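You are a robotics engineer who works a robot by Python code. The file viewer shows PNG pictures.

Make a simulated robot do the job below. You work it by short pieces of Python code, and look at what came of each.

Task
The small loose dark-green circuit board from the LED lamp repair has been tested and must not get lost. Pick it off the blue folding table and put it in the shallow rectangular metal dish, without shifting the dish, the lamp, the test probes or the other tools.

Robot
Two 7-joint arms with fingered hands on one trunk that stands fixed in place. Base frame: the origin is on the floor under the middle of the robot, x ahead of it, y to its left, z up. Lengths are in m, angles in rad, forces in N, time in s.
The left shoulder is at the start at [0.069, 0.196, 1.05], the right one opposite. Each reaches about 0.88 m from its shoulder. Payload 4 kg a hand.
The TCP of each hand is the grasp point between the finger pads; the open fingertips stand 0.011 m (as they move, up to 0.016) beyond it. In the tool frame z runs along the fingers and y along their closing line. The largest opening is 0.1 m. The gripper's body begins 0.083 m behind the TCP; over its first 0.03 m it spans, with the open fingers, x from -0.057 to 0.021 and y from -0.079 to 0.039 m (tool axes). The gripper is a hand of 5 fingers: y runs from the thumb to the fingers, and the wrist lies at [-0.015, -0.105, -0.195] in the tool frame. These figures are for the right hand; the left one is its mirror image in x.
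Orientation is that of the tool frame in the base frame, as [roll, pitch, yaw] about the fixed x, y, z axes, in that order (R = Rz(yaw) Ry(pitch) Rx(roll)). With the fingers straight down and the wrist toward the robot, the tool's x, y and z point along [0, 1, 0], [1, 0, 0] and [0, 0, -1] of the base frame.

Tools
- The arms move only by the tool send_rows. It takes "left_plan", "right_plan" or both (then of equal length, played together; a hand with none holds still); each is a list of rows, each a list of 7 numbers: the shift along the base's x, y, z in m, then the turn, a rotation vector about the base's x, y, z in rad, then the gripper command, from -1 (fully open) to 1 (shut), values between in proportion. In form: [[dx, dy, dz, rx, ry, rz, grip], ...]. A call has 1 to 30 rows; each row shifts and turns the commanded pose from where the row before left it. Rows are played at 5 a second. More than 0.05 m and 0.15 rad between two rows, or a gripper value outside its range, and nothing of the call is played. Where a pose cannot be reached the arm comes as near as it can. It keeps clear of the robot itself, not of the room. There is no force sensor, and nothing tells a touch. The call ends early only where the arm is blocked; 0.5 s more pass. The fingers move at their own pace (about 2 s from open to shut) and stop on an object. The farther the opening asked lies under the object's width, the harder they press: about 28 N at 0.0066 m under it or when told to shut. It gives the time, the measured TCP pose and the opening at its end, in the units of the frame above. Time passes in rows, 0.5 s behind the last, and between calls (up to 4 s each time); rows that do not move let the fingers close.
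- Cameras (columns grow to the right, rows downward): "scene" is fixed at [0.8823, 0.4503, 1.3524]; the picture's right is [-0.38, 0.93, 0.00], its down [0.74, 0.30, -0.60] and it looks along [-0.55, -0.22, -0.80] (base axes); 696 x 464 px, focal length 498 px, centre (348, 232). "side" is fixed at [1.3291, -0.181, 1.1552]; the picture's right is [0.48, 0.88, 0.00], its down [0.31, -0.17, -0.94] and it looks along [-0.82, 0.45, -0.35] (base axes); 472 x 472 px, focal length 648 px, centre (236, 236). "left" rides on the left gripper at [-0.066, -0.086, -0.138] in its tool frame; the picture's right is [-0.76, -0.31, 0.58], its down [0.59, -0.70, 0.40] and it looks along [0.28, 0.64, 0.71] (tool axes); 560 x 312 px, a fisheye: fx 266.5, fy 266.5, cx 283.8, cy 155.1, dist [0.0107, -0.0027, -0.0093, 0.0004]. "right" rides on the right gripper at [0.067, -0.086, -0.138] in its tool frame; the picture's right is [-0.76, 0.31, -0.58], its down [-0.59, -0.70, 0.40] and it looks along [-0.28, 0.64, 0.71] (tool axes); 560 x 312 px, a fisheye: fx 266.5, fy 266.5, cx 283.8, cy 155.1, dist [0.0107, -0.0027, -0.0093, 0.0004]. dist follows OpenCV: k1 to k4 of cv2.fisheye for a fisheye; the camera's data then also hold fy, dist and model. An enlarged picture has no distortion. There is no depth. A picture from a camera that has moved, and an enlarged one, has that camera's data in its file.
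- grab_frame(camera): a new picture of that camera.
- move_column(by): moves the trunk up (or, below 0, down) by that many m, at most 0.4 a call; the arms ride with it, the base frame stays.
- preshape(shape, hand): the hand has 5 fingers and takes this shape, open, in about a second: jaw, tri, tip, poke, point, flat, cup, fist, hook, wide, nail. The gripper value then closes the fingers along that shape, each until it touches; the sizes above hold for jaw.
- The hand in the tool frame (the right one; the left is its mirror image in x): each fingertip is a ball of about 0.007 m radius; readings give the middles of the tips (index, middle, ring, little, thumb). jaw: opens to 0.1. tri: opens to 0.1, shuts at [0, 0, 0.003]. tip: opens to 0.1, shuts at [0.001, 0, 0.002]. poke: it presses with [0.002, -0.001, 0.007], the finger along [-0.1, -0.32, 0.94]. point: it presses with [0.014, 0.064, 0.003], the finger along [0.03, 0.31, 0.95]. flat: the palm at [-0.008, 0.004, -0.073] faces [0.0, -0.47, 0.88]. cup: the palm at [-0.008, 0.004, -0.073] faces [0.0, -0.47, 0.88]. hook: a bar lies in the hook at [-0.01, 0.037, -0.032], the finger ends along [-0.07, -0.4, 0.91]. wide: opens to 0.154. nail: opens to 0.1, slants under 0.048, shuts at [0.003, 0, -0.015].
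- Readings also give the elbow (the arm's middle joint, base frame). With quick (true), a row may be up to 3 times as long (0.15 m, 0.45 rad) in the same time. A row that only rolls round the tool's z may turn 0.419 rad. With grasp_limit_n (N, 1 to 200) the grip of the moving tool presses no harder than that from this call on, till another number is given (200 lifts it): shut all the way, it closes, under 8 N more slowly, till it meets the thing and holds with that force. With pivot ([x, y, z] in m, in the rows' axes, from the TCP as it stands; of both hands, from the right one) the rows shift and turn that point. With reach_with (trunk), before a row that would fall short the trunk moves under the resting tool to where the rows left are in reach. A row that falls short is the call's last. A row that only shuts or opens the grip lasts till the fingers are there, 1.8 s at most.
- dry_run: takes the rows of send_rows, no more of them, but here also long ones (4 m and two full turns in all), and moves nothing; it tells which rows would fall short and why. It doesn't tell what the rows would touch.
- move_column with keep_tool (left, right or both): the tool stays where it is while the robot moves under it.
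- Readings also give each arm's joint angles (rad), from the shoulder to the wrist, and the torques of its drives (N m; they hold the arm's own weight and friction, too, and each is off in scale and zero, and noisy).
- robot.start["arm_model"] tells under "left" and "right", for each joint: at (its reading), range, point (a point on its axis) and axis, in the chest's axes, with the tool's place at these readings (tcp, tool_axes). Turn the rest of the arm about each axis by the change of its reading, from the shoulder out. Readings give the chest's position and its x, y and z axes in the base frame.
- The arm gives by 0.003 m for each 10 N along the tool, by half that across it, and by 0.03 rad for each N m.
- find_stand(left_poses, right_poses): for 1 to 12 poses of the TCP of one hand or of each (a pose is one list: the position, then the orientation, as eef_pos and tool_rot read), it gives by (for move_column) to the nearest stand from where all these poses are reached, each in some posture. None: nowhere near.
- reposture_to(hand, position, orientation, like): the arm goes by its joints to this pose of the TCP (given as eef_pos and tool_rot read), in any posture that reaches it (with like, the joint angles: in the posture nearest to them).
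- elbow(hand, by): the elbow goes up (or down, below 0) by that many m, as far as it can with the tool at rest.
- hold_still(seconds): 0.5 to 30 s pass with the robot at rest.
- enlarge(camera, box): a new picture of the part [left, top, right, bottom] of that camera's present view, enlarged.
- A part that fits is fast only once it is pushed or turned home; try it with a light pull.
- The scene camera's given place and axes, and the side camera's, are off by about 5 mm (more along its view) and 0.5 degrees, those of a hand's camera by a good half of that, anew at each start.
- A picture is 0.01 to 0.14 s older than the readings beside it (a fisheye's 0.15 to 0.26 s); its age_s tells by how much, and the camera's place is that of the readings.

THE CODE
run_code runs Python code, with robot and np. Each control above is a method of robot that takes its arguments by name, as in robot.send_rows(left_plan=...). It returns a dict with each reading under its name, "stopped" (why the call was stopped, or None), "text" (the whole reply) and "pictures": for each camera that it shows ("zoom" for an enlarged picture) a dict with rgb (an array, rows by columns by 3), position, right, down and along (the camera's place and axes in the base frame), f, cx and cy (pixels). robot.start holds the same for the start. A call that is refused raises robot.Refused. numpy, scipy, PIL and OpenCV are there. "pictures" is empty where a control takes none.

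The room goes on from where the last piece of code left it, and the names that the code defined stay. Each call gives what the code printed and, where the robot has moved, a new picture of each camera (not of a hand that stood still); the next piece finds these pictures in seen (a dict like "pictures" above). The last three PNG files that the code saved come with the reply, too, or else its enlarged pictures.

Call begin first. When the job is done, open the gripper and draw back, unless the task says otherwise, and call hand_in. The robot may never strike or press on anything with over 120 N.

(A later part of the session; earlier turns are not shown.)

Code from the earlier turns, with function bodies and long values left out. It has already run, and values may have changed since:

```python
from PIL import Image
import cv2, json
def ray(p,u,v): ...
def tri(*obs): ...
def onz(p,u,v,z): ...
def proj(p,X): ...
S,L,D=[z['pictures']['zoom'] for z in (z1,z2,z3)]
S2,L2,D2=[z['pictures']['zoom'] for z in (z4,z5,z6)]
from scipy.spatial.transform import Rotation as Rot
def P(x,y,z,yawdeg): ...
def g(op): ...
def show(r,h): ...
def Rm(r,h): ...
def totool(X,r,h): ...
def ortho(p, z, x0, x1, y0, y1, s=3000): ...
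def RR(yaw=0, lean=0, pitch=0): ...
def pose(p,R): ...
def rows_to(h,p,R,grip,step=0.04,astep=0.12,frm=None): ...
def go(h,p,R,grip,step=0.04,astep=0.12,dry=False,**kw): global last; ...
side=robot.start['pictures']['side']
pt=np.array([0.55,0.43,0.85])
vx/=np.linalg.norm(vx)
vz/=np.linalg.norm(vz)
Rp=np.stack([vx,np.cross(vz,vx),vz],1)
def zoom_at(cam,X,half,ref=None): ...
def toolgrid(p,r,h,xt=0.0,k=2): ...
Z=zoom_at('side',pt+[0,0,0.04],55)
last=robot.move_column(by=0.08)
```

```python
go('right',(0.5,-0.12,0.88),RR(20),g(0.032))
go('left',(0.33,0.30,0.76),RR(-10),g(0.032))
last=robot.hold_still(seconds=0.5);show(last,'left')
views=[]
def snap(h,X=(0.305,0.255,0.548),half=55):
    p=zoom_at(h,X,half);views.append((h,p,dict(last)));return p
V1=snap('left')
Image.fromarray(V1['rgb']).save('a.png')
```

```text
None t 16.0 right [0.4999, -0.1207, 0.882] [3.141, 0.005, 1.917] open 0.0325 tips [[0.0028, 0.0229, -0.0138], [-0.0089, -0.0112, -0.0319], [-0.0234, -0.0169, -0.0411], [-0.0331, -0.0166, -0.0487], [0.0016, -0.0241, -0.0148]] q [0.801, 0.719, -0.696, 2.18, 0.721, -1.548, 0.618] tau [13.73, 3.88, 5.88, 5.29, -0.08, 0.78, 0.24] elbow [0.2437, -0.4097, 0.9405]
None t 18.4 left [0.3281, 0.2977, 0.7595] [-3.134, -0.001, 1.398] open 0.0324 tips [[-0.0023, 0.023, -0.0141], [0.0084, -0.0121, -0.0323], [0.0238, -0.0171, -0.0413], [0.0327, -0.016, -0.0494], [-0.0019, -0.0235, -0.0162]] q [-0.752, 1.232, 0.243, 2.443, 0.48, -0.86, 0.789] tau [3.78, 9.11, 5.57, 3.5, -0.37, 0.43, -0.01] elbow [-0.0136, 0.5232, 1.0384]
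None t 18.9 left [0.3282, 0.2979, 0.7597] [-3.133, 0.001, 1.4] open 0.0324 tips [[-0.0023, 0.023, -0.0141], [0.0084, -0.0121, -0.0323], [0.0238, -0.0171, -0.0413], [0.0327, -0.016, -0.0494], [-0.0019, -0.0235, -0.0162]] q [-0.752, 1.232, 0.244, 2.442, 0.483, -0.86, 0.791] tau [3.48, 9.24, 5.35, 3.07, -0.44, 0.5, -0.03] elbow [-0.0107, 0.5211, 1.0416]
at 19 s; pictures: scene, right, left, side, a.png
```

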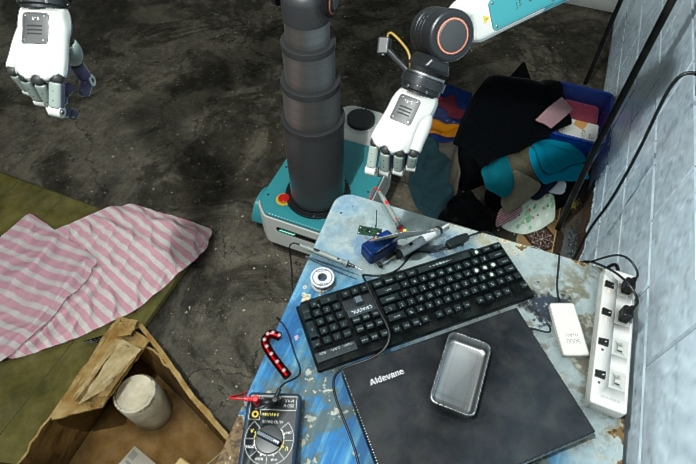

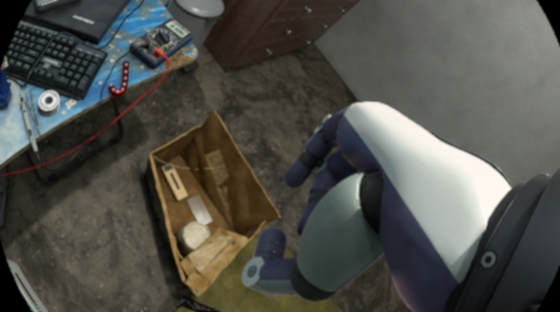

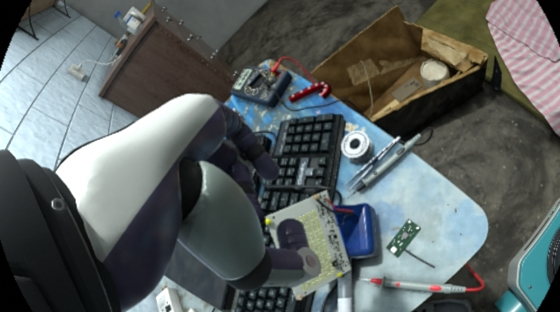

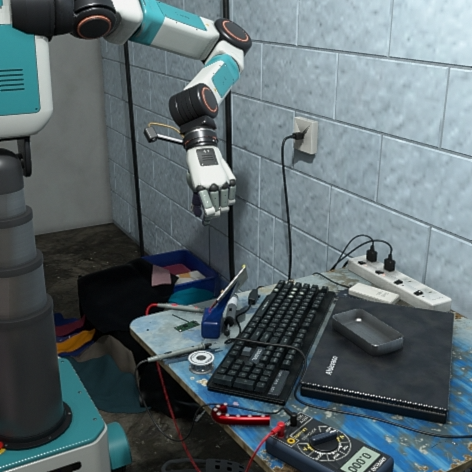

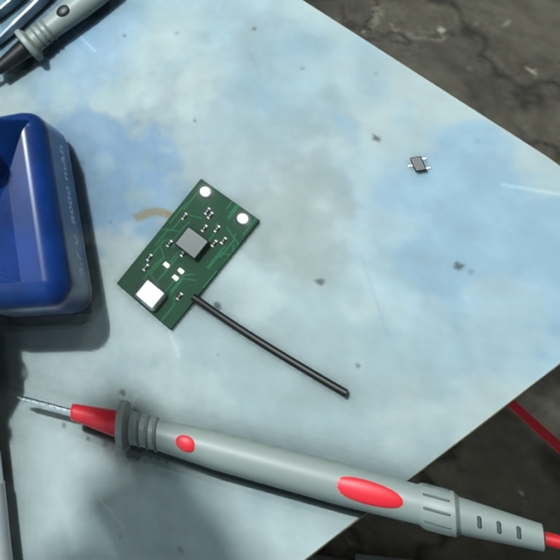

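```python
go('left',(0.30,0.21,0.74),RR(-35),g(0.032))
go('left',(0.30,0.21,0.65),RR(-35),g(0.032))
last=robot.hold_still(seconds=0.5)
V2=snap('left',half=80)
Image.fromarray(V2['rgb']).save('a.png')
go('left',(0.33,0.21,0.66),RR(20),g(0.032),dry=True)
```

```text
None t 20.1 left [0.3015, 0.2109, 0.7397] [3.135, -0.006, 0.956] open 0.0324 tips [[-0.0023, 0.023, -0.0141], [0.0084, -0.0121, -0.0323], [0.0238, -0.0171, -0.0413], [0.0327, -0.016, -0.0494], [-0.0019, -0.0235, -0.0162]] q [-0.333, 1.269, -0.312, 2.468, 0.482, -0.766, 0.504] tau [3.81, 11.06, 4.8, 3.68, -0.24, 0.68, -0.08] elbow [0.0287, 0.5221, 1.0199]
None t 21.1 left [0.2977, 0.2104, 0.6494] [-3.14, 0.002, 0.965] open 0.0324 tips [[-0.0023, 0.023, -0.0141], [0.0084, -0.0121, -0.0323], [0.0238, -0.0171, -0.0413], [0.0327, -0.016, -0.0494], [-0.0019, -0.0235, -0.0162]] q [-0.284, 1.073, -0.473, 2.229, 0.4, -0.66, 0.36] tau [3.19, 9.4, 4.62, 4.8, -0.27, 0.55, -0.04] elbow [0.0091, 0.4908, 0.9613]
every row is in reach
left fingertips at the last pose, as now bent (base frame): [[0.355, 0.216, 0.675], [0.318, 0.214, 0.693], [0.309, 0.227, 0.701], [0.306, 0.236, 0.709], [0.311, 0.2, 0.677]]
at 22 s; pictures: scene, left, side, a.png
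```

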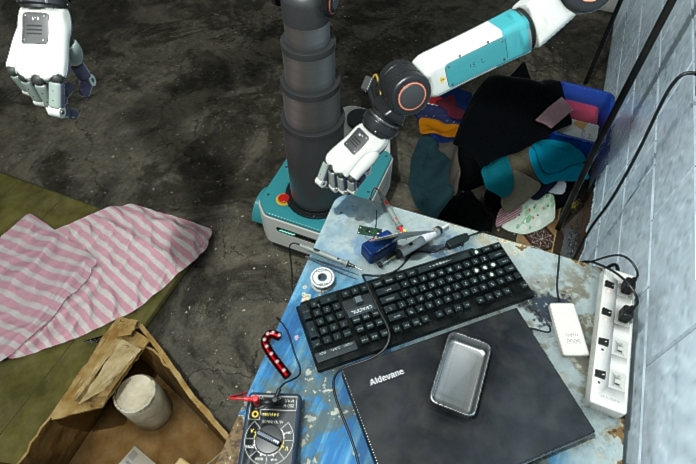

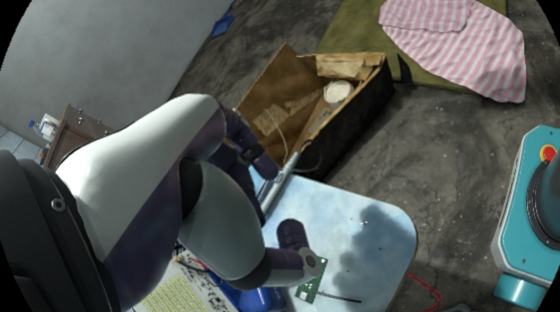

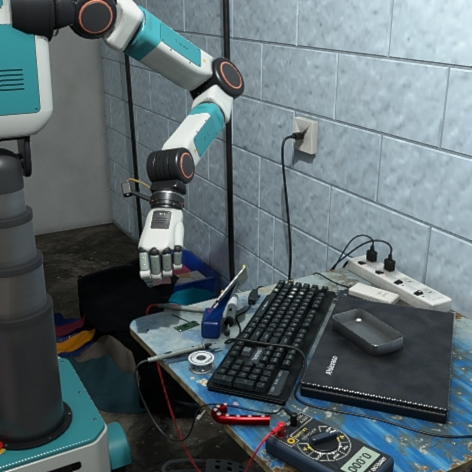

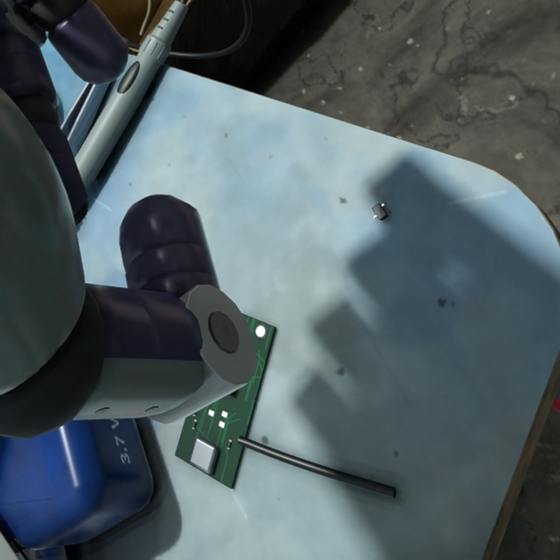

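```python
go('left',(0.31,0.215,0.65),RR(20),g(0.032))
last=robot.hold_still(seconds=0.5)
V3=snap('left',half=80)
Image.fromarray(V3['rgb']).save('a.png')
go('left',(0.30,0.215,0.70),RR(20),g(0.032))
go('left',(0.30,0.27,0.71),RR(20,20),g(0.032),dry=True)
```

```text
None t 23.6 left [0.3116, 0.2151, 0.6505] [-3.141, 0.004, 1.917] open 0.0324 tips [[-0.0023, 0.023, -0.0141], [0.0084, -0.0121, -0.0323], [0.0238, -0.0171, -0.0413], [0.0327, -0.016, -0.0494], [-0.0019, -0.0235, -0.0162]] q [-0.412, 0.44, -0.264, 2.297, -0.251, -1.236, 0.888] tau [1.11, 3.59, 1.32, 5.57, -0.8, 0.35, -0.1] elbow [-0.0793, 0.3371, 0.8445]
None t 24.8 left [0.3016, 0.2141, 0.7001] [3.142, -0.001, 1.921] open 0.0324 tips [[-0.0023, 0.023, -0.0141], [0.0084, -0.0121, -0.0323], [0.0238, -0.0171, -0.0413], [0.0327, -0.016, -0.0494], [-0.0019, -0.0235, -0.0162]] q [-0.422, 0.445, -0.241, 2.461, -0.229, -1.388, 0.841] tau [0.15, 4.63, 1.72, 5.95, -0.64, 0.48, -0.08] elbow [-0.0817, 0.3361, 0.8436]
every row is in reach
left fingertips at the last pose, as now bent (base frame): [[0.324, 0.273, 0.722], [0.289, 0.265, 0.743], [0.281, 0.274, 0.756], [0.28, 0.279, 0.767], [0.28, 0.256, 0.724]]
at 25 s; pictures: scene, left, side, a.png
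```

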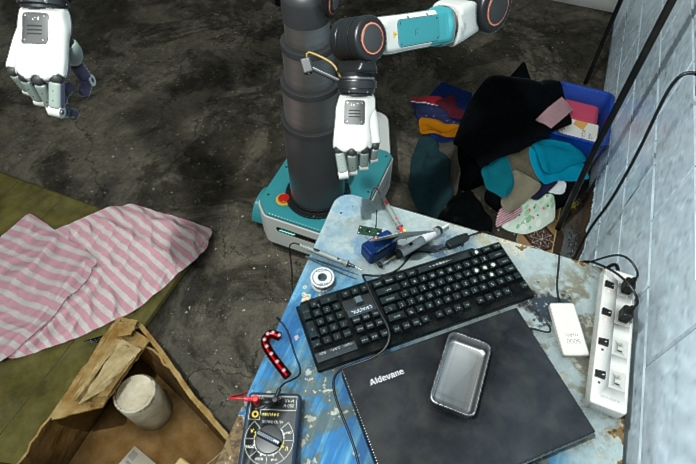

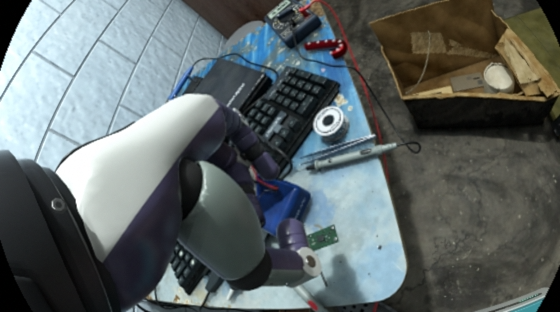

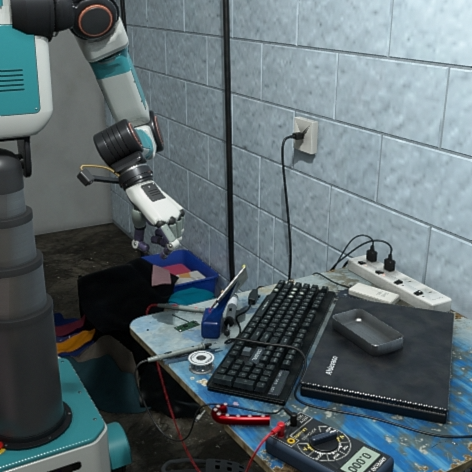

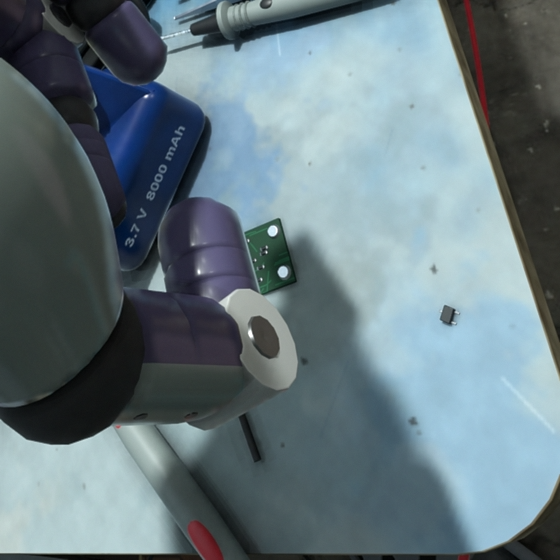

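```python
from scipy.optimize import least_squares
cams={'L':('left',L,robot.start),'V1':views[0],'V2':views[1],'V3':views[2],'S':('scene',S,None),'D':('side',D,None),
      'L2':('left',L2,robot.start),'S2':('scene',S2,None),'D2':('side',D2,None)}
obs={'tA':dict(L=(370,196),V1=(376,138),V2=(343,201),V3=(434,269),S=(159,175)),
'tB':dict(L=(396,246),V1=(458,266),V2=(443,303),V3=(413,421),S=(221,122)),
'tC':dict(L=(323,262),V1=(320,282),V2=(340,372),V3=(304,361),S=(245,174)),
'tD':dict(V1=(358,366),V2=(395,453),V3=(283,445)),
'tE':dict(V1=(304,29),V2=(226,135),V3=(412,106)),
'h1':dict(L=(247,215),V1=(204.5,191.5),V3=(273,231),S=(251,240)),
'h2':dict(L=(274,230),V1=(243,218),V2=(260,331),V3=(283,272),S=(256,214)),
'tiny':dict(L=(400,208),V1=(418,163.5),V2=(380,211),V3=(448,314.5),S=(167,152),D=(30,235)),
'chip':dict(S=(291,232),L=(238,240),D=(178,217),V1=(191.5,243)),
'can':dict(L=(207,263),V1=(149,294),V2=(202,455),S=(344,240),D=(216,203)),
'c1':dict(S=(243,249),L=(245,209),D=(157,245),V1=(202,180),V3=(280,218)),
'c2':dict(S=(252,209),L=(285,232),D=(133,227),V1=(259,221),V2=(276,326),V3=(296,282)),
'c3':dict(S=(359,227),L=(220,282),D=(213,197),V1=(170,329),V2=(233,488)),
'c4':dict(L=(184,258),D=(237,214),V1=(117,284),V2=(176,454)),
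'wend':dict(S=(332,140),L=(341,317),V1=(348,395),V2=(395,492),V3=(259,461)),
'wroot':dict(S=(328,222),L=(238,268),V1=(194,297),V2=(239,440)),
'd1':dict(S2=(315,89),L2=(417,345),D2=(86,172)),'d2':dict(S2=(462,138),L2=(265,447),D2=(215,137)),
'd3':dict(S2=(398,404),L2=(152,222),D2=(417,266)),'d4':dict(S2=(240,349),L2=(281,121),D2=(285,309)),
}
def fix(p,off):
    # off: shift and turn in the camera's own axes
    M=np.stack([p['right'],p['down'],p['along']],1);q=dict(p)
    q['position']=np.array(p['position'])+M@off[:3];M2=M@Rot.from_rotvec(off[3:]).as_matrix()
    q['right'],q['down'],q['along']=M2.T;return q
def ba():
    names=list(obs);cn=['left','scene','side','right'];vn=list(cams)
    X0=np.array([tri(*[(cams[c][1],*uv) for c,uv in obs[n].items()])[0] for n in names])
    def unpack(x): return dict(zip(cn,x[:24].reshape(4,6))),dict(zip(vn,x[24:24+6*len(vn)].reshape(-1,6))),x[24+6*len(vn):].reshape(-1,3)
    def res(x):
        co,vo,X=unpack(x);out=[]
        for c in cn: out+=list(co[c]/(np.array([.003]*3+[.005]*3) if c in('left','right') else np.array([.005,.005,.008]+[.009]*3)))
        for v in vn: out+=list(vo[v]/(np.array([.0003]*3+[.001]*3) if cams[v][0] in('left','right') else 1e-5))
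        PP={v:fix(cams[v][1],co[cams[v][0]]+vo[v]) for v in vn}
        for n,Xi in zip(names,X):
            for c,uv in obs[n].items(): out+=list((proj(PP[c],Xi)-uv)/(4 if n[0]=='d' else 1.0))
        tz=[Xi[2] for n,Xi in zip(names,X) if n[0]=='t' and n!='tiny'];out+=list((np.array(tz)-np.mean(tz))/0.0002)
        return np.array(out)
    s=least_squares(res,np.r_[np.zeros(24+6*len(vn)),X0.ravel()],x_scale=0.001,loss='soft_l1')
    co,vo,X=unpack(s.x);cov=np.linalg.inv(s.jac.T@s.jac);sd=np.sqrt(np.diag(cov))
    print('rms',np.sqrt(np.mean(s.fun**2)))
    for c in cn: print(c,co[c])
    for n,Xi,si in zip(names,X,sd[24+6*len(vn):].reshape(-1,3)): print(n,Xi,si)
    return co,dict(zip(names,X))
CO,PT=ba()
```

```text
rms 3.9842665969552447
left [-0.0003 -0.0011  0.0018  0.0003  0.0001  0.0011]
scene [ 0.0003  0.0004 -0.0055  0.0014  0.0016 -0.0006]
side [ 0.0007 -0.0002 -0.0016  0.0004  0.0007 -0.0003]
right [ 0. -0. -0. -0.  0.  0.]
tA [0.3022 0.1977 0.5492] [0.0007 0.0007 0.0032]
tB [0.2631 0.2118 0.5491] [0.0007 0.0007 0.0032]
tC [0.2815 0.2435 0.549 ] [0.0007 0.0007 0.0032]
tD [0.2589 0.2536 0.5491] [0.0007 0.0007 0.0032]
tE [0.3535 0.1944 0.5491] [0.0008 0.0007 0.0032]
h1 [0.3221 0.2489 0.5517] [0.0007 0.0007 0.0032]
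h2 [0.3082 0.2462 0.5522] [0.0007 0.0007 0.0032]
tiny [0.2893 0.1958 0.5505] [0.0007 0.0007 0.0032]
chip [0.3121 0.2643 0.5532] [0.0007 0.0007 0.0032]
can [0.3082 0.287  0.5535] [0.0007 0.0007 0.0032]
c1 [0.3262 0.2466 0.5496] [0.0007 0.0007 0.0032]
c2 [0.3049 0.2429 0.5501] [0.0007 0.0007 0.0032]
c3 [0.2966 0.2898 0.5503] [0.0007 0.0007 0.0033]
c4 [0.3178 0.2934 0.5502] [0.0007 0.0007 0.0032]
wend [0.2549 0.2618 0.5503] [0.0007 0.0007 0.0033]
wroot [0.2996 0.2766 0.5517] [0.0007 0.0007 0.0033]
d1 [0.4928 0.4781 0.6019] [0.0016 0.0014 0.0036]
d2 [0.493  0.5408 0.6027] [0.0018 0.0016 0.0039]
d3 [0.6081 0.5416 0.6011] [0.002  0.0017 0.0038]
d4 [0.6099 0.4784 0.6009] [0.0019 0.0016 0.0037]
at 25 s; pictures: none, as the robot has not moved
```

```python
F={v:fix(cams[v][1],CO[cams[v][0]]) for v in cams}
TZ=0.549
for nm,c,uv in [('far bot','V3',(209,122)),('side bot','V3',(190,178)),('near bot','V3',(152,255)),('b1','V1',(66,140)),('b2','V1',(90,290)),('b3','V1',(75,313)),('b4','V1',(0,318)),('D1','D',(240,266)),('D2','D',(315,270)),('V2a','V2',(155,490)),('V2b','V2',(70,545))]:
    print(nm,onz(F[c],*uv,TZ))
def box(c,ang,L_,W_,z0,z1):
    a=np.array([np.cos(ang),np.sin(ang),0]);b=np.array([-a[1],a[0],0])
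    V=[np.array([c[0],c[1],z])+i*a*L_/2+j*b*W_/2 for z in (z0,z1) for i,j in((1,1),(1,-1),(-1,-1),(-1,1))]
    return [(V[i],V[j]) for i,j in [(0,1),(1,2),(2,3),(3,0),(4,5),(5,6),(6,7),(7,4),(0,4),(1,5),(2,6),(3,7)]]
def draw(p,segs,im=None,col=(255,255,0)):
    im=np.ascontiguousarray(p['rgb']).copy() if im is None else im
    for a,b in segs:
        cv2.line(im,tuple(np.round(proj(p,a)).astype(int)),tuple(np.round(proj(p,b)).astype(int)),col,1)
    return im
lampc,lampa=(0.3505,0.3005),np.radians(-32.5)
segs=box(lampc,lampa,0.069,0.037,TZ,TZ+0.033)
ims=[cv2.resize(draw(F[c],segs),(560,560)) for c in ('V1','V3','L','D')]
Image.fromarray(np.vstack([np.hstack(ims[:2]),np.hstack(ims[2:])])).save('a.png')
```

```text
far bot [0.3689 0.2734 0.549 ]
side bot [0.3487 0.2833 0.549 ]
near bot [0.323  0.3019 0.549 ]
b1 [0.3683 0.2723 0.549 ]
b2 [0.322  0.3025 0.549 ]
b3 [0.3194 0.3121 0.549 ]
b4 [0.3345 0.336  0.549 ]
D1 [0.3628 0.2733 0.549 ]
D2 [0.3833 0.3029 0.549 ]
V2a [0.3199 0.3067 0.549 ]
V2b [0.3396 0.3393 0.549 ]
at 25 s; pictures: a.png
```

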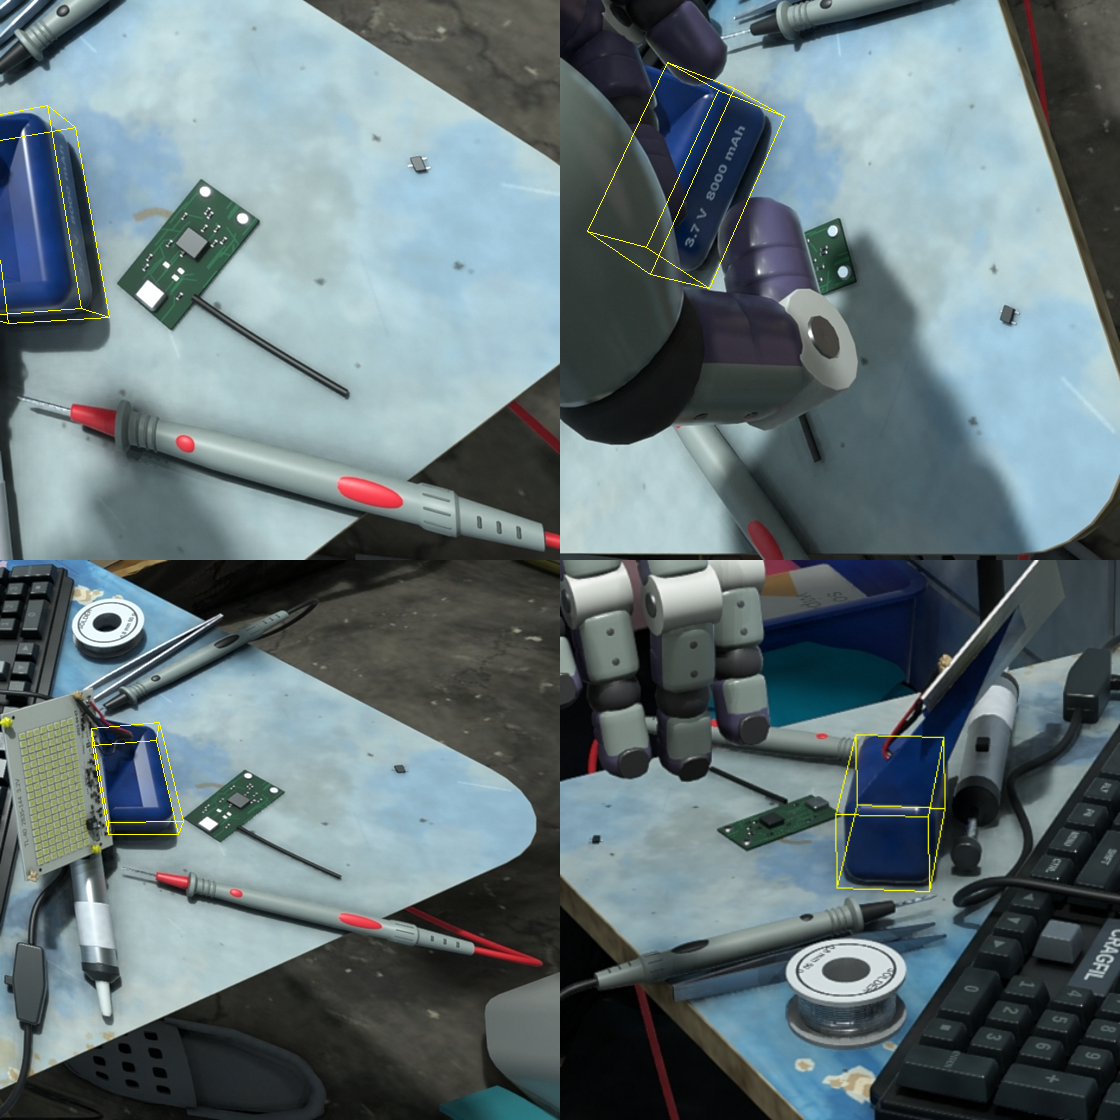

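```python
lampc=(0.3515,0.3025)
bc=np.mean([PT[k] for k in('c1','c2','c3','c4')],0);bl=(PT['c3']+PT['c4']-PT['c1']-PT['c2'])/2;print(bc,np.linalg.norm(bl),np.linalg.norm(PT['c1']-PT['c2']),np.degrees(np.arctan2(bl[1],bl[0]))-90);bl[2]=0;bl/=np.linalg.norm(bl)
chains={'thumb':([(-.002,-.0235,-.016),(-.002,-.047,-.018),(-.002,-.047,-.05),(-.005,-.03,-.088)],[.0075,.009,.012,.014]),
'index':([(-.002,.023,-.014),(-.003,.033,-.025),(-.004,.052,-.04),(-.008,.03,-.076)],[.0075,.008,.009,.009]),
'middle':([(.008,-.012,-.032),(.011,.028,-.031),(.011,.03,-.078)],[.0075,.009,.009]),
'ring':([(.024,-.017,-.041),(.028,.022,-.04),(.03,.026,-.08)],[.0075,.009,.009]),
'little':([(.033,-.016,-.049),(.043,.014,-.048),(.048,.015,-.085),(.046,-.03,-.12)],[.0075,.009,.01,.013])}
def handpts():
    out=[]
    for n,(ps,rs) in chains.items():
        for i in range(len(ps)-1):
            for t in np.linspace(0,1,8): out.append((n,np.array(ps[i])*(1-t)+np.array(ps[i+1])*t,rs[i]*(1-t)+rs[i+1]*t))
    return out
HP=handpts()
def dbox(X):
    a=np.array([np.cos(lampa),np.sin(lampa),0]);b=np.array([-a[1],a[0],0]);q=X-[lampc[0],lampc[1],TZ+0.016]
    d=np.abs([q@a,q@b,q[2]])-[0.034,0.018,0.016];return np.linalg.norm(np.maximum(d,0))+min(d.max(),0)
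pa,pb,pc=np.array([0.393,0.294,0.637]),np.array([0.386,0.352,0.69]),np.array([0.312,0.40,0.62]);pd=pa+pc-pb;print(pd)
PAN=np.array([pa+(pb-pa)*i+(pd-pa)*j for i in np.linspace(0,1,15) for j in np.linspace(0,1,25)])
NAIL=np.array([-0.002,0,-0.0065])
def clear(p,R):
    res={}
    for n,q,rad in HP:
        X=p+R@q;d=min(dbox(X),np.linalg.norm(PAN-X,axis=1).min())-rad
        res[n]=min(res.get(n,9),round(d*1000,1))
    return res
for s in (0,-0.008,-0.014):
  for yw,ln in((10,0),(10,15),(10,25),(0,0),(0,15),(0,25)):
    R=RR(yw,ln);p=bc+bl*s;p[2]=TZ;p=p-R@NAIL
    print(s,yw,ln,{k:float(v) for k,v in clear(p,R).items()})
for dy in(0.015,0.02,0.025,0.03,0.035):
    R=RR(10,0);p=bc+[0,-dy,0];p[2]=TZ;print('dy',dy,{k:float(v) for k,v in clear(p-R@NAIL,R).items()})
```

```text
[0.3114 0.2682 0.55  ] 0.047597752801802305 0.021671779328352035 10.098269146370441
[0.319 0.342 0.567]
0 10 0 {'thumb': 9.0, 'index': -8.3, 'middle': -5.2, 'ring': -7.5, 'little': 0.6}
0 10 15 {'thumb': 9.0, 'index': -3.8, 'middle': -0.0, 'ring': -0.5, 'little': 9.0}
0 10 25 {'thumb': 9.0, 'index': 0.1, 'middle': 3.5, 'ring': 4.6, 'little': 9.0}
0 0 0 {'thumb': 9.0, 'index': -2.6, 'middle': -2.7, 'ring': -7.5, 'little': 0.5}
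0 0 15 {'thumb': 9.0, 'index': 4.5, 'middle': 3.2, 'ring': -0.1, 'little': 9.0}
0 0 25 {'thumb': 9.0, 'index': 9.0, 'middle': 7.2, 'ring': 5.7, 'little': 9.0}
-0.008 10 0 {'thumb': 9.0, 'index': -4.1, 'middle': 0.7, 'ring': -7.0, 'little': 0.5}
-0.008 10 15 {'thumb': 9.0, 'index': 2.2, 'middle': 5.9, 'ring': 2.8, 'little': 9.0}
-0.008 10 25 {'thumb': 9.0, 'index': 6.9, 'middle': 9.0, 'ring': 8.8, 'little': 9.0}
-0.008 0 0 {'thumb': 9.0, 'index': 3.2, 'middle': 3.2, 'ring': -7.0, 'little': 0.5}
-0.008 0 15 {'thumb': 9.0, 'index': 9.0, 'middle': 9.0, 'ring': 3.4, 'little': 9.0}
-0.008 0 25 {'thumb': 9.0, 'index': 9.0, 'middle': 9.0, 'ring': 9.0, 'little': 9.0}
-0.014 10 0 {'thumb': 9.0, 'index': 0.3, 'middle': 5.1, 'ring': -3.0, 'little': 0.5}
-0.014 10 15 {'thumb': 9.0, 'index': 7.4, 'middle': 9.0, 'ring': 6.3, 'little': 9.0}
-0.014 10 25 {'thumb': 9.0, 'index': 9.0, 'middle': 9.0, 'ring': 9.0, 'little': 9.0}
-0.014 0 0 {'thumb': 9.0, 'index': 8.3, 'middle': 7.6, 'ring': -3.1, 'little': 0.5}
-0.014 0 15 {'thumb': 9.0, 'index': 9.0, 'middle': 9.0, 'ring': 7.0, 'little': 9.0}
-0.014 0 25 {'thumb': 9.0, 'index': 9.0, 'middle': 9.0, 'ring': 9.0, 'little': 9.0}
dy 0.015 {'thumb': 9.0, 'index': 2.6, 'middle': 7.4, 'ring': -0.7, 'little': 0.8}
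dy 0.02 {'thumb': 9.0, 'index': 6.8, 'middle': 9.0, 'ring': 3.5, 'little': 2.6}
dy 0.025 {'thumb': 9.0, 'index': 9.0, 'middle': 9.0, 'ring': 7.7, 'little': 5.5}
dy 0.03 {'thumb': 9.0, 'index': 9.0, 'middle': 9.0, 'ring': 9.0, 'little': 8.9}
dy 0.035 {'thumb': 9.0, 'index': 9.0, 'middle': 9.0, 'ring': 9.0, 'little': 9.0}
at 25 s; pictures: none, as the robot has not moved
```

```python
def clear(p,R):
    res={}
    for n,q,rad in HP:
        X=p+R@q;d=min(dbox(X),np.linalg.norm(PAN-X,axis=1).min())-rad
        res[n]=float(min(res.get(n,999),round(d*1000,1)))
    return res
R1=RR(8,16);pin=bc-bl*0.015;pin[2]=TZ
p1=pin-R1@NAIL;print(p1,clear(p1,R1),clear(p1+[0,0,0.025],R1))
G=g(0.033)
go('left',p1+[0,-0.03,0.08],R1,G,step=0.025)
go('left',p1+[0,-0.005,0.025],R1,G,step=0.015)
last=robot.hold_still(seconds=0.5);show(last,'left')
def look(X,half=60,sides=True):
    a=zoom_at('left',X,half);out=[a]
    if sides: out+=[zoom_at('side',np.array(X)+[0,0,0.015],36),zoom_at('scene',np.array(X)+[0,0,0.015],36)]
    for n,p in zip('abc',out): Image.fromarray(p['rgb']).save(n+'.png')
    return out
V4,D4,S4=look(pin+[0,0,0.01],70);st4=dict(last)
```

```text
[0.3135 0.2571 0.5433] {'thumb': 53.3, 'index': 10.7, 'middle': 12.0, 'ring': 7.6, 'little': 13.7} {'thumb': 53.3, 'index': 20.0, 'middle': 20.1, 'ring': 27.4, 'little': 37.4}
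None t 26.1 left [0.3129, 0.2282, 0.6229] [-3.139, -0.281, 1.708] open 0.0315 tips [[-0.0023, 0.023, -0.0141], [0.0084, -0.0121, -0.0323], [0.0238, -0.0171, -0.0413], [0.0327, -0.016, -0.0494], [-0.0017, -0.024, -0.0147]] q [-0.328, 0.482, -0.407, 2.187, -0.403, -1.281, 0.721] tau [1.0, 4.83, 1.98, 6.03, -0.75, 0.35, -0.02] elbow [-0.053, 0.3442, 0.8387]
None t 27.2 left [0.3138, 0.2529, 0.5691] [3.14, -0.281, 1.713] open 0.0315 tips [[-0.0023, 0.023, -0.0141], [0.0084, -0.0121, -0.0323], [0.0238, -0.0171, -0.0413], [0.0327, -0.016, -0.0494], [-0.0017, -0.024, -0.0147]] q [-0.332, 0.504, -0.394, 2.011, -0.417, -1.105, 0.808] tau [1.83, 5.41, 2.42, 5.99, -0.74, 0.25, -0.04] elbow [-0.053, 0.3517, 0.8408]
None t 27.7 left [0.3139, 0.2527, 0.5695] [3.138, -0.281, 1.714] open 0.0315 tips [[-0.0023, 0.023, -0.0141], [0.0084, -0.0121, -0.0323], [0.0238, -0.0171, -0.0413], [0.0327, -0.016, -0.0494], [-0.0017, -0.024, -0.0147]] q [-0.332, 0.504, -0.394, 2.012, -0.419, -1.105, 0.808] tau [1.22, 5.04, 1.86, 5.61, -0.8, 0.25, -0.05] elbow [-0.053, 0.3517, 0.8408]
at 28 s; pictures: scene, left, side, a.png, b.png, c.png
```

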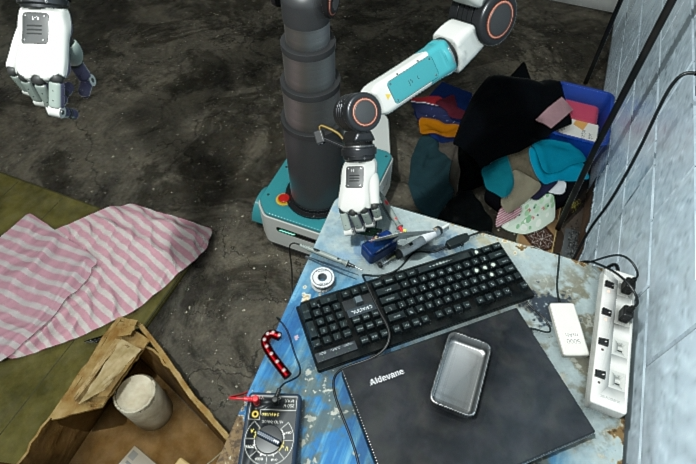

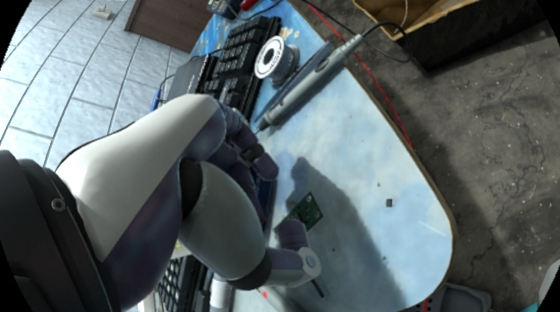

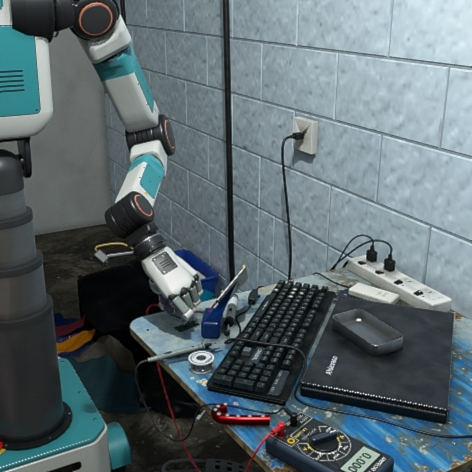

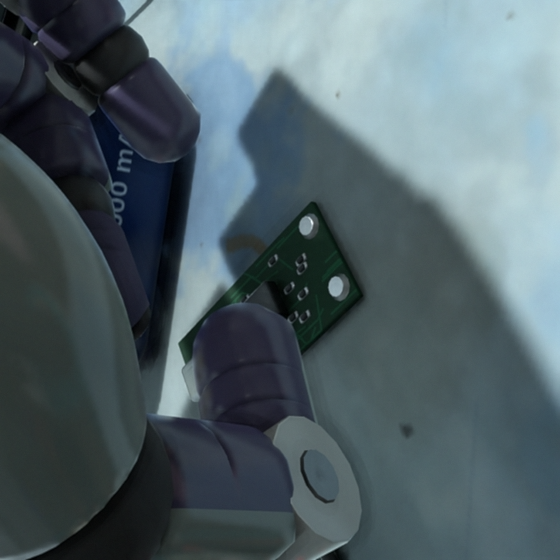

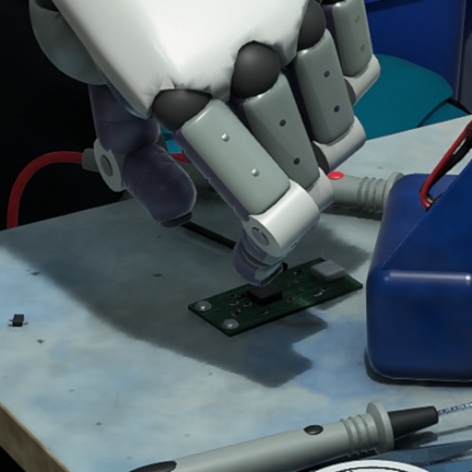

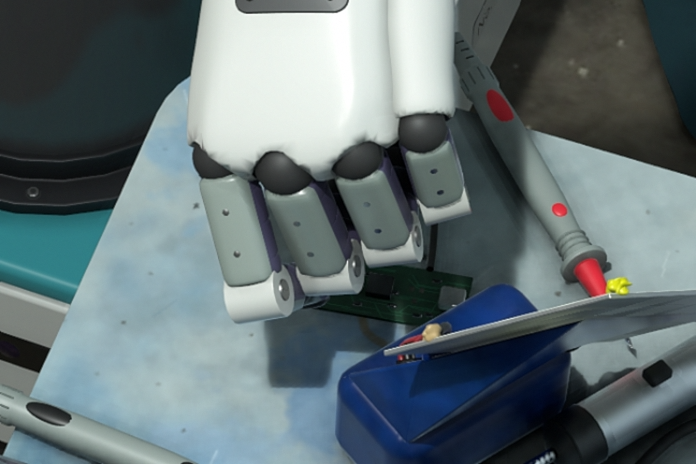

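```python
f4=fix(V4,CO['left'])
for n,uv in dict(h1=(309,224),h2=(339,287),c1=(314,202),c2=(362,294),tC=(406,431)).items(): print(n,proj(f4,PT[n]),uv,onz(f4,*uv,PT[n][2])-PT[n])
def mv(h,d,grip,n=1,rv=(0,0,0),wait=0,**kw):
    global last
    last=robot.send_rows(**{h+'_plan':[[float(x)/n for x in d]+[float(x)/n for x in rv]+[float(grip)]]*n+[[0]*6+[float(grip)]]*wait},**kw)
    print(last['stopped'],last[h+'_eef_pos'],last[h+'_tool_rot'],'open',last[h+'_opening'],'idx',last[h+'_fingertips'][0],'th',last[h+'_fingertips'][4],'tau',last[h+'_joint torques'])
mv('left',(-0.0004,0.0035,-0.018),G,n=3,wait=2)
V5,D5,S5=look(pin+[0,0,0.005],50);st5=dict(last)
```

```text
h1 [309.8198 222.6607] (309, 224) [-0.0001  0.0003  0.    ]
h2 [339.4854 283.562 ] (339, 287) [-0.0005  0.0004  0.    ]
c1 [319.3611 199.3856] (314, 202) [0.0003 0.0015 0.    ]
c2 [365.7188 293.242 ] (362, 294) [0.0003 0.0009 0.    ]
tC [411.9258 427.5169] (406, 431) [-0.0001  0.0014  0.    ]
None [0.313, 0.2543, 0.5504] [3.137, -0.28, 1.714] open 0.0315 idx [-0.0023, 0.023, -0.0141] th [-0.0017, -0.024, -0.0147] tau [1.39, 5.56, 1.96, 5.5, -0.79, 0.23, -0.06]
at 29 s; pictures: scene, left, side, a.png, b.png, c.png
```

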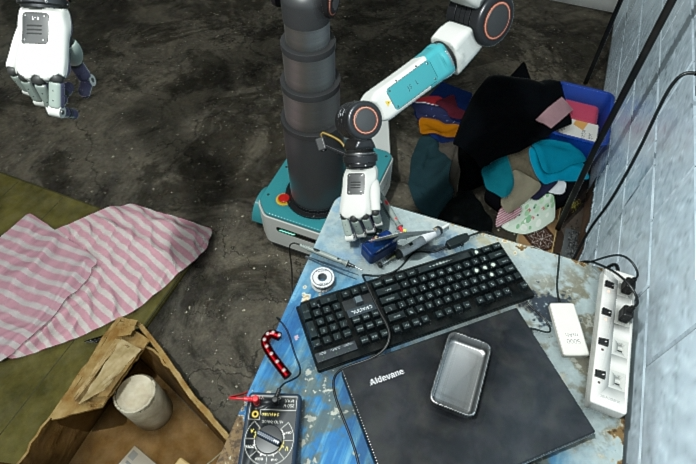

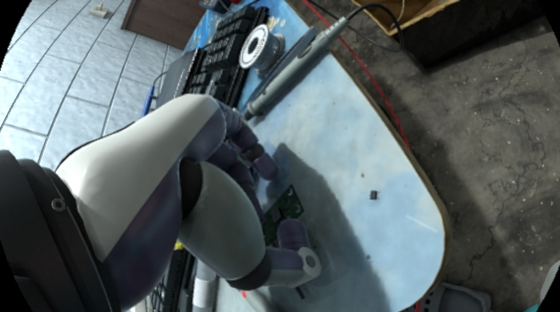

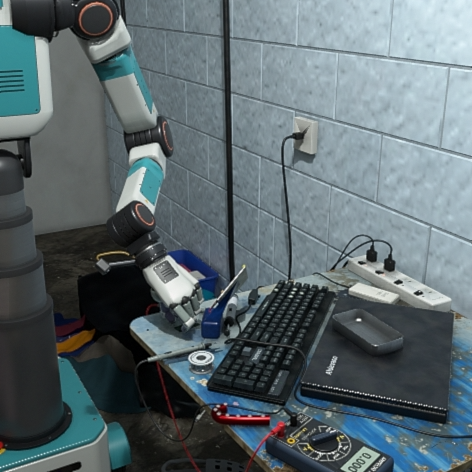

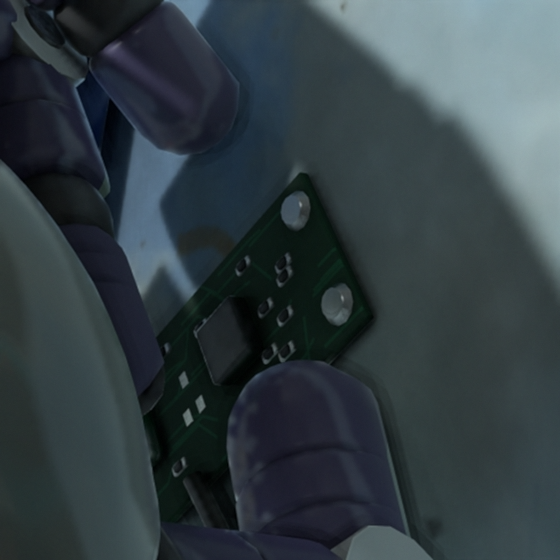

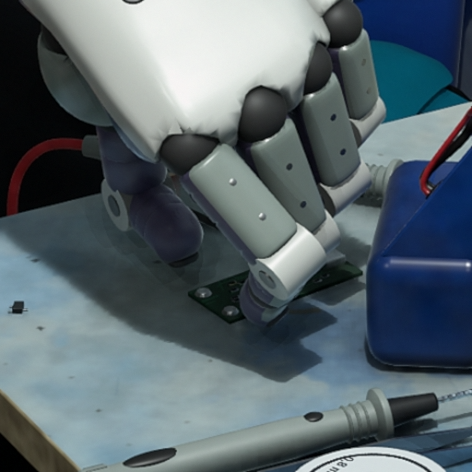

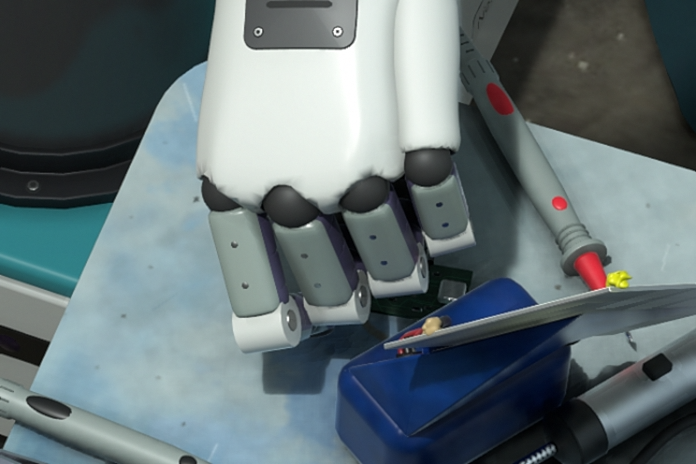

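```python
d5=fix(D5,CO['side']);o=np.array(last['left_eef_pos']);R=Rm(last,'left')
print(proj(d5,o+R@[-0.002,0.022,-0.0055]),proj(d5,o+R@[-0.002,-0.023,-0.007]),proj(d5,PT['h1']),proj(d5,PT['h2']))
mv('left',(0.0004,0.0015,-0.003),G,wait=1)
for i in range(3): mv('left',(0,0,-0.0015),G,wait=1)
V6,D6,S6=look(pin+[0,0,0.005],50);st6=dict(last)
```

```text
[264.8278 312.9293] [181.3738 249.8236] [230.4651 308.4516] [202.4369 288.6203]
None [0.3129, 0.2583, 0.5463] [3.139, -0.281, 1.712] open 0.0315 idx [-0.0023, 0.023, -0.0141] th [-0.0017, -0.024, -0.0147] tau [1.67, 4.45, 2.13, 5.56, -0.87, 0.32, -0.02]
None [0.3135, 0.2573, 0.5469] [3.137, -0.281, 1.713] open 0.0316 idx [-0.0023, 0.023, -0.0141] th [-0.0017, -0.024, -0.0147] tau [0.72, 4.27, 1.52, 5.04, -0.65, 0.33, -0.03]
None [0.3136, 0.2571, 0.5458] [3.135, -0.281, 1.715] open 0.0326 idx [-0.0025, 0.0239, -0.0138] th [-0.0017, -0.024, -0.0147] tau [1.36, 3.93, 1.13, 4.53, -0.46, 0.34, -0.05]
None [0.3138, 0.258, 0.5459] [3.133, -0.281, 1.715] open 0.0322 idx [-0.0017, 0.0235, -0.0138] th [-0.0017, -0.024, -0.0147] tau [0.42, 3.53, 0.79, 3.74, -0.11, 0.39, 0.01]
at 31 s; pictures: scene, left, side, a.png, b.png, c.png
```

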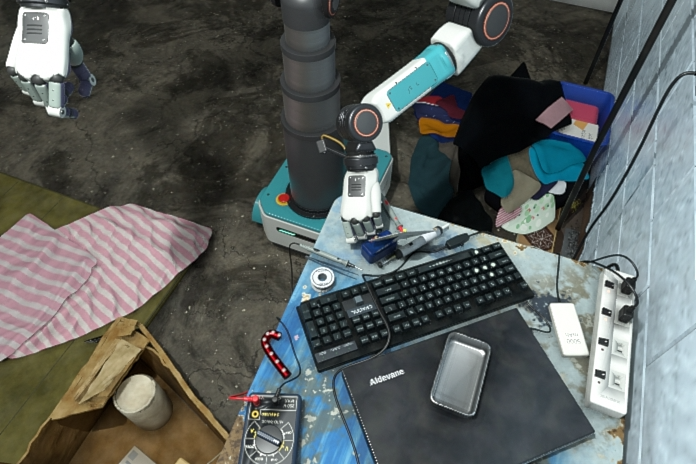

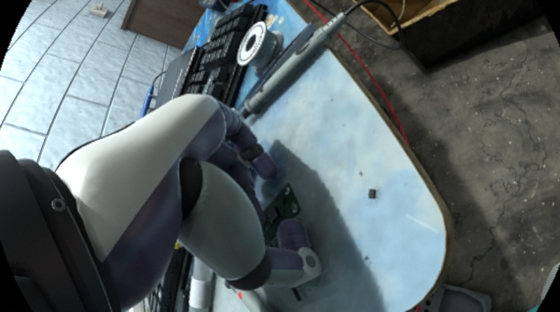

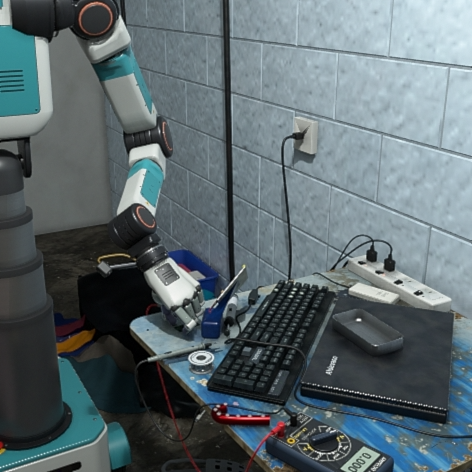

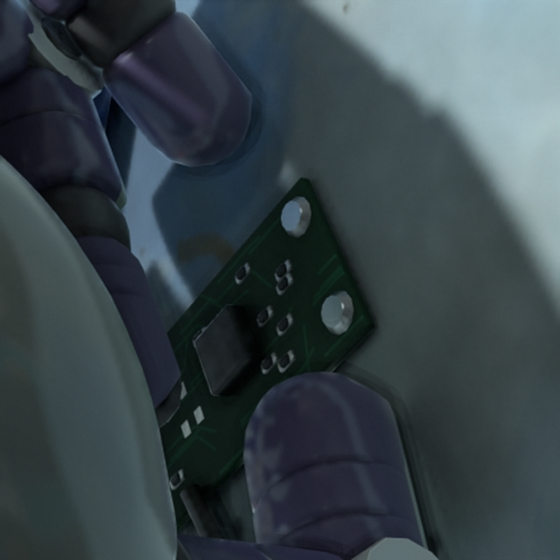

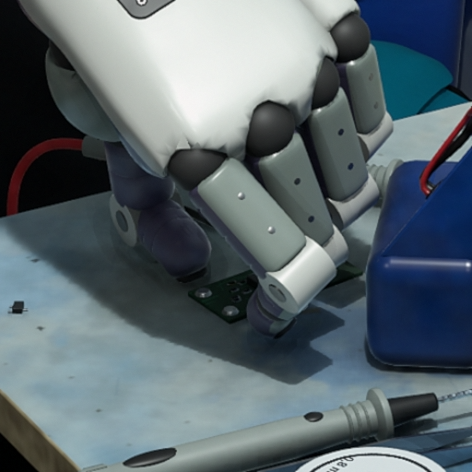

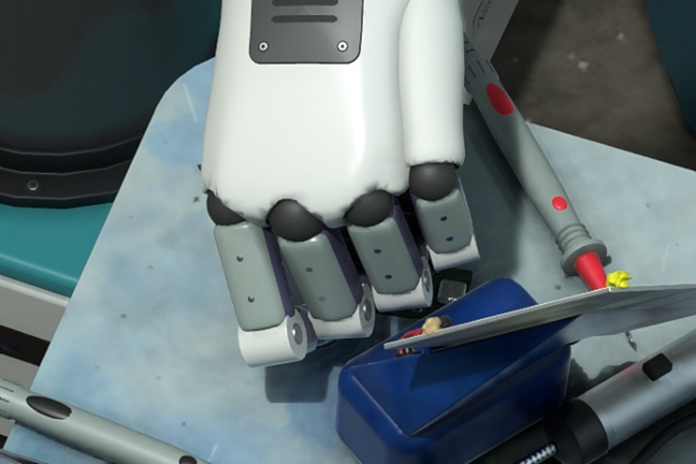

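```python
mv('left',(0,0,0),1.0,grasp_limit_n=5)
mv('left',(0,0,0),1.0,wait=2)
V7,D7,S7=look(pin+[0,0,0.005],50);st7=dict(last)
```

```text
None [0.3139, 0.2578, 0.5457] [3.133, -0.279, 1.715] open 0.0122 idx [-0.0028, 0.0129, -0.0148] th [-0.0031, -0.014, -0.0164] tau [-0.48, 4.58, 0.66, 3.66, 0.09, 0.0, -0.11]
None [0.3139, 0.2579, 0.5458] [3.133, -0.279, 1.715] open 0.0122 idx [-0.0028, 0.0129, -0.0148] th [-0.0031, -0.014, -0.0164] tau [-0.36, 4.57, 1.02, 3.41, -0.04, 0.08, -0.09]
at 34 s; pictures: scene, left, side, a.png, b.png, c.png
```

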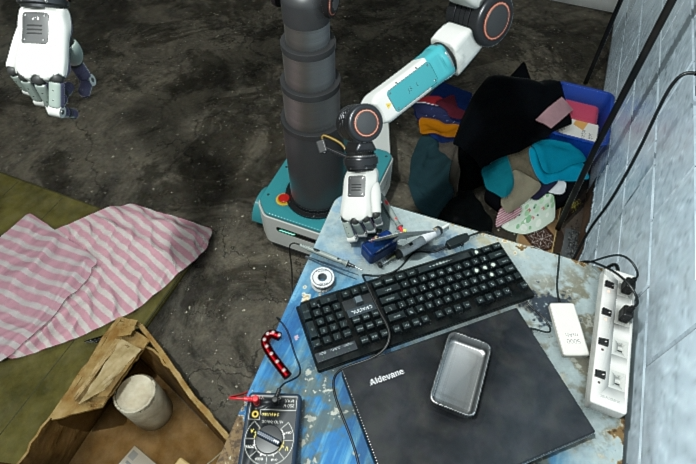

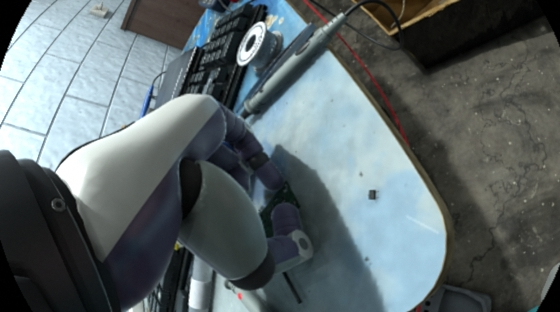

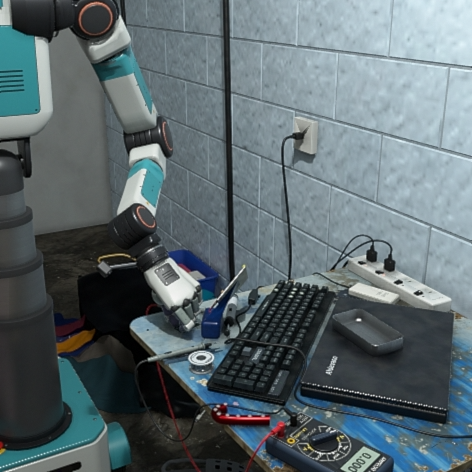

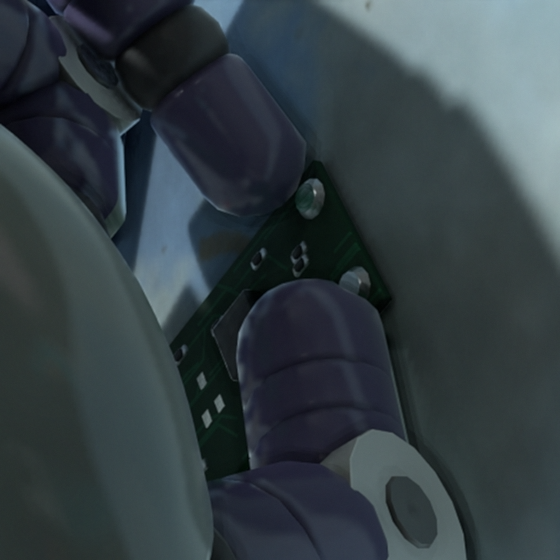

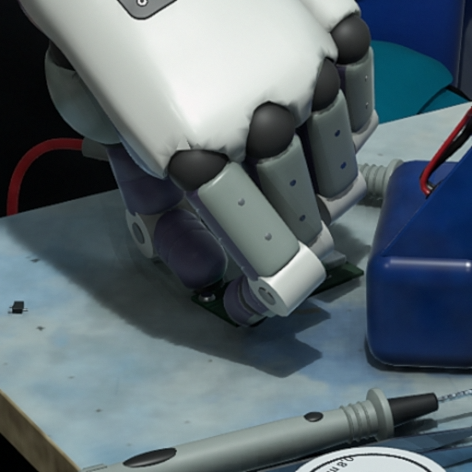

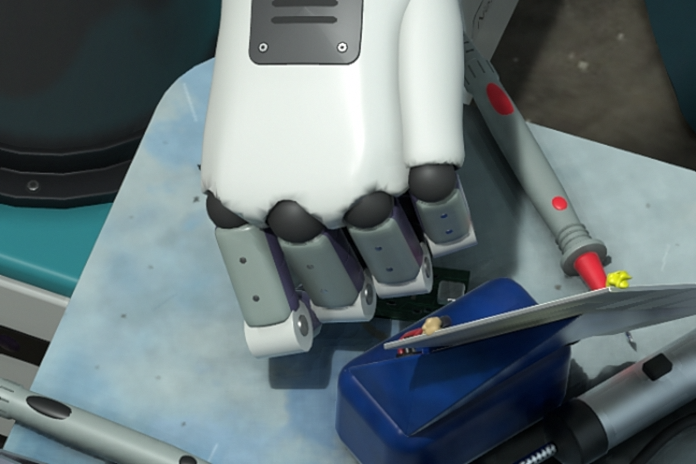

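```python
mv('left',(0,0,0.0045),1.0,n=2,wait=1)
mv('left',(0.001,-0.012,0),1.0,n=4,wait=1)
V8,D8,S8=look(pin+[0,-0.01,0.005],50);st8=dict(last)
```

```text
None [0.313, 0.2576, 0.5477] [3.137, -0.281, 1.715] open 0.003 idx [-0.0037, 0.0081, -0.0163] th [-0.0033, -0.0093, -0.0154] tau [1.86, 5.2, 1.84, 5.43, -0.81, 0.31, -0.07]
None [0.3136, 0.2462, 0.5473] [3.135, -0.281, 1.715] open 0.0 idx [-0.0046, 0.0038, -0.0175] th [-0.0022, -0.0075, -0.0157] tau [1.37, 4.87, 1.71, 5.54, -0.76, 0.27, -0.03]
at 37 s; pictures: scene, left, side, a.png, b.png, c.png
```

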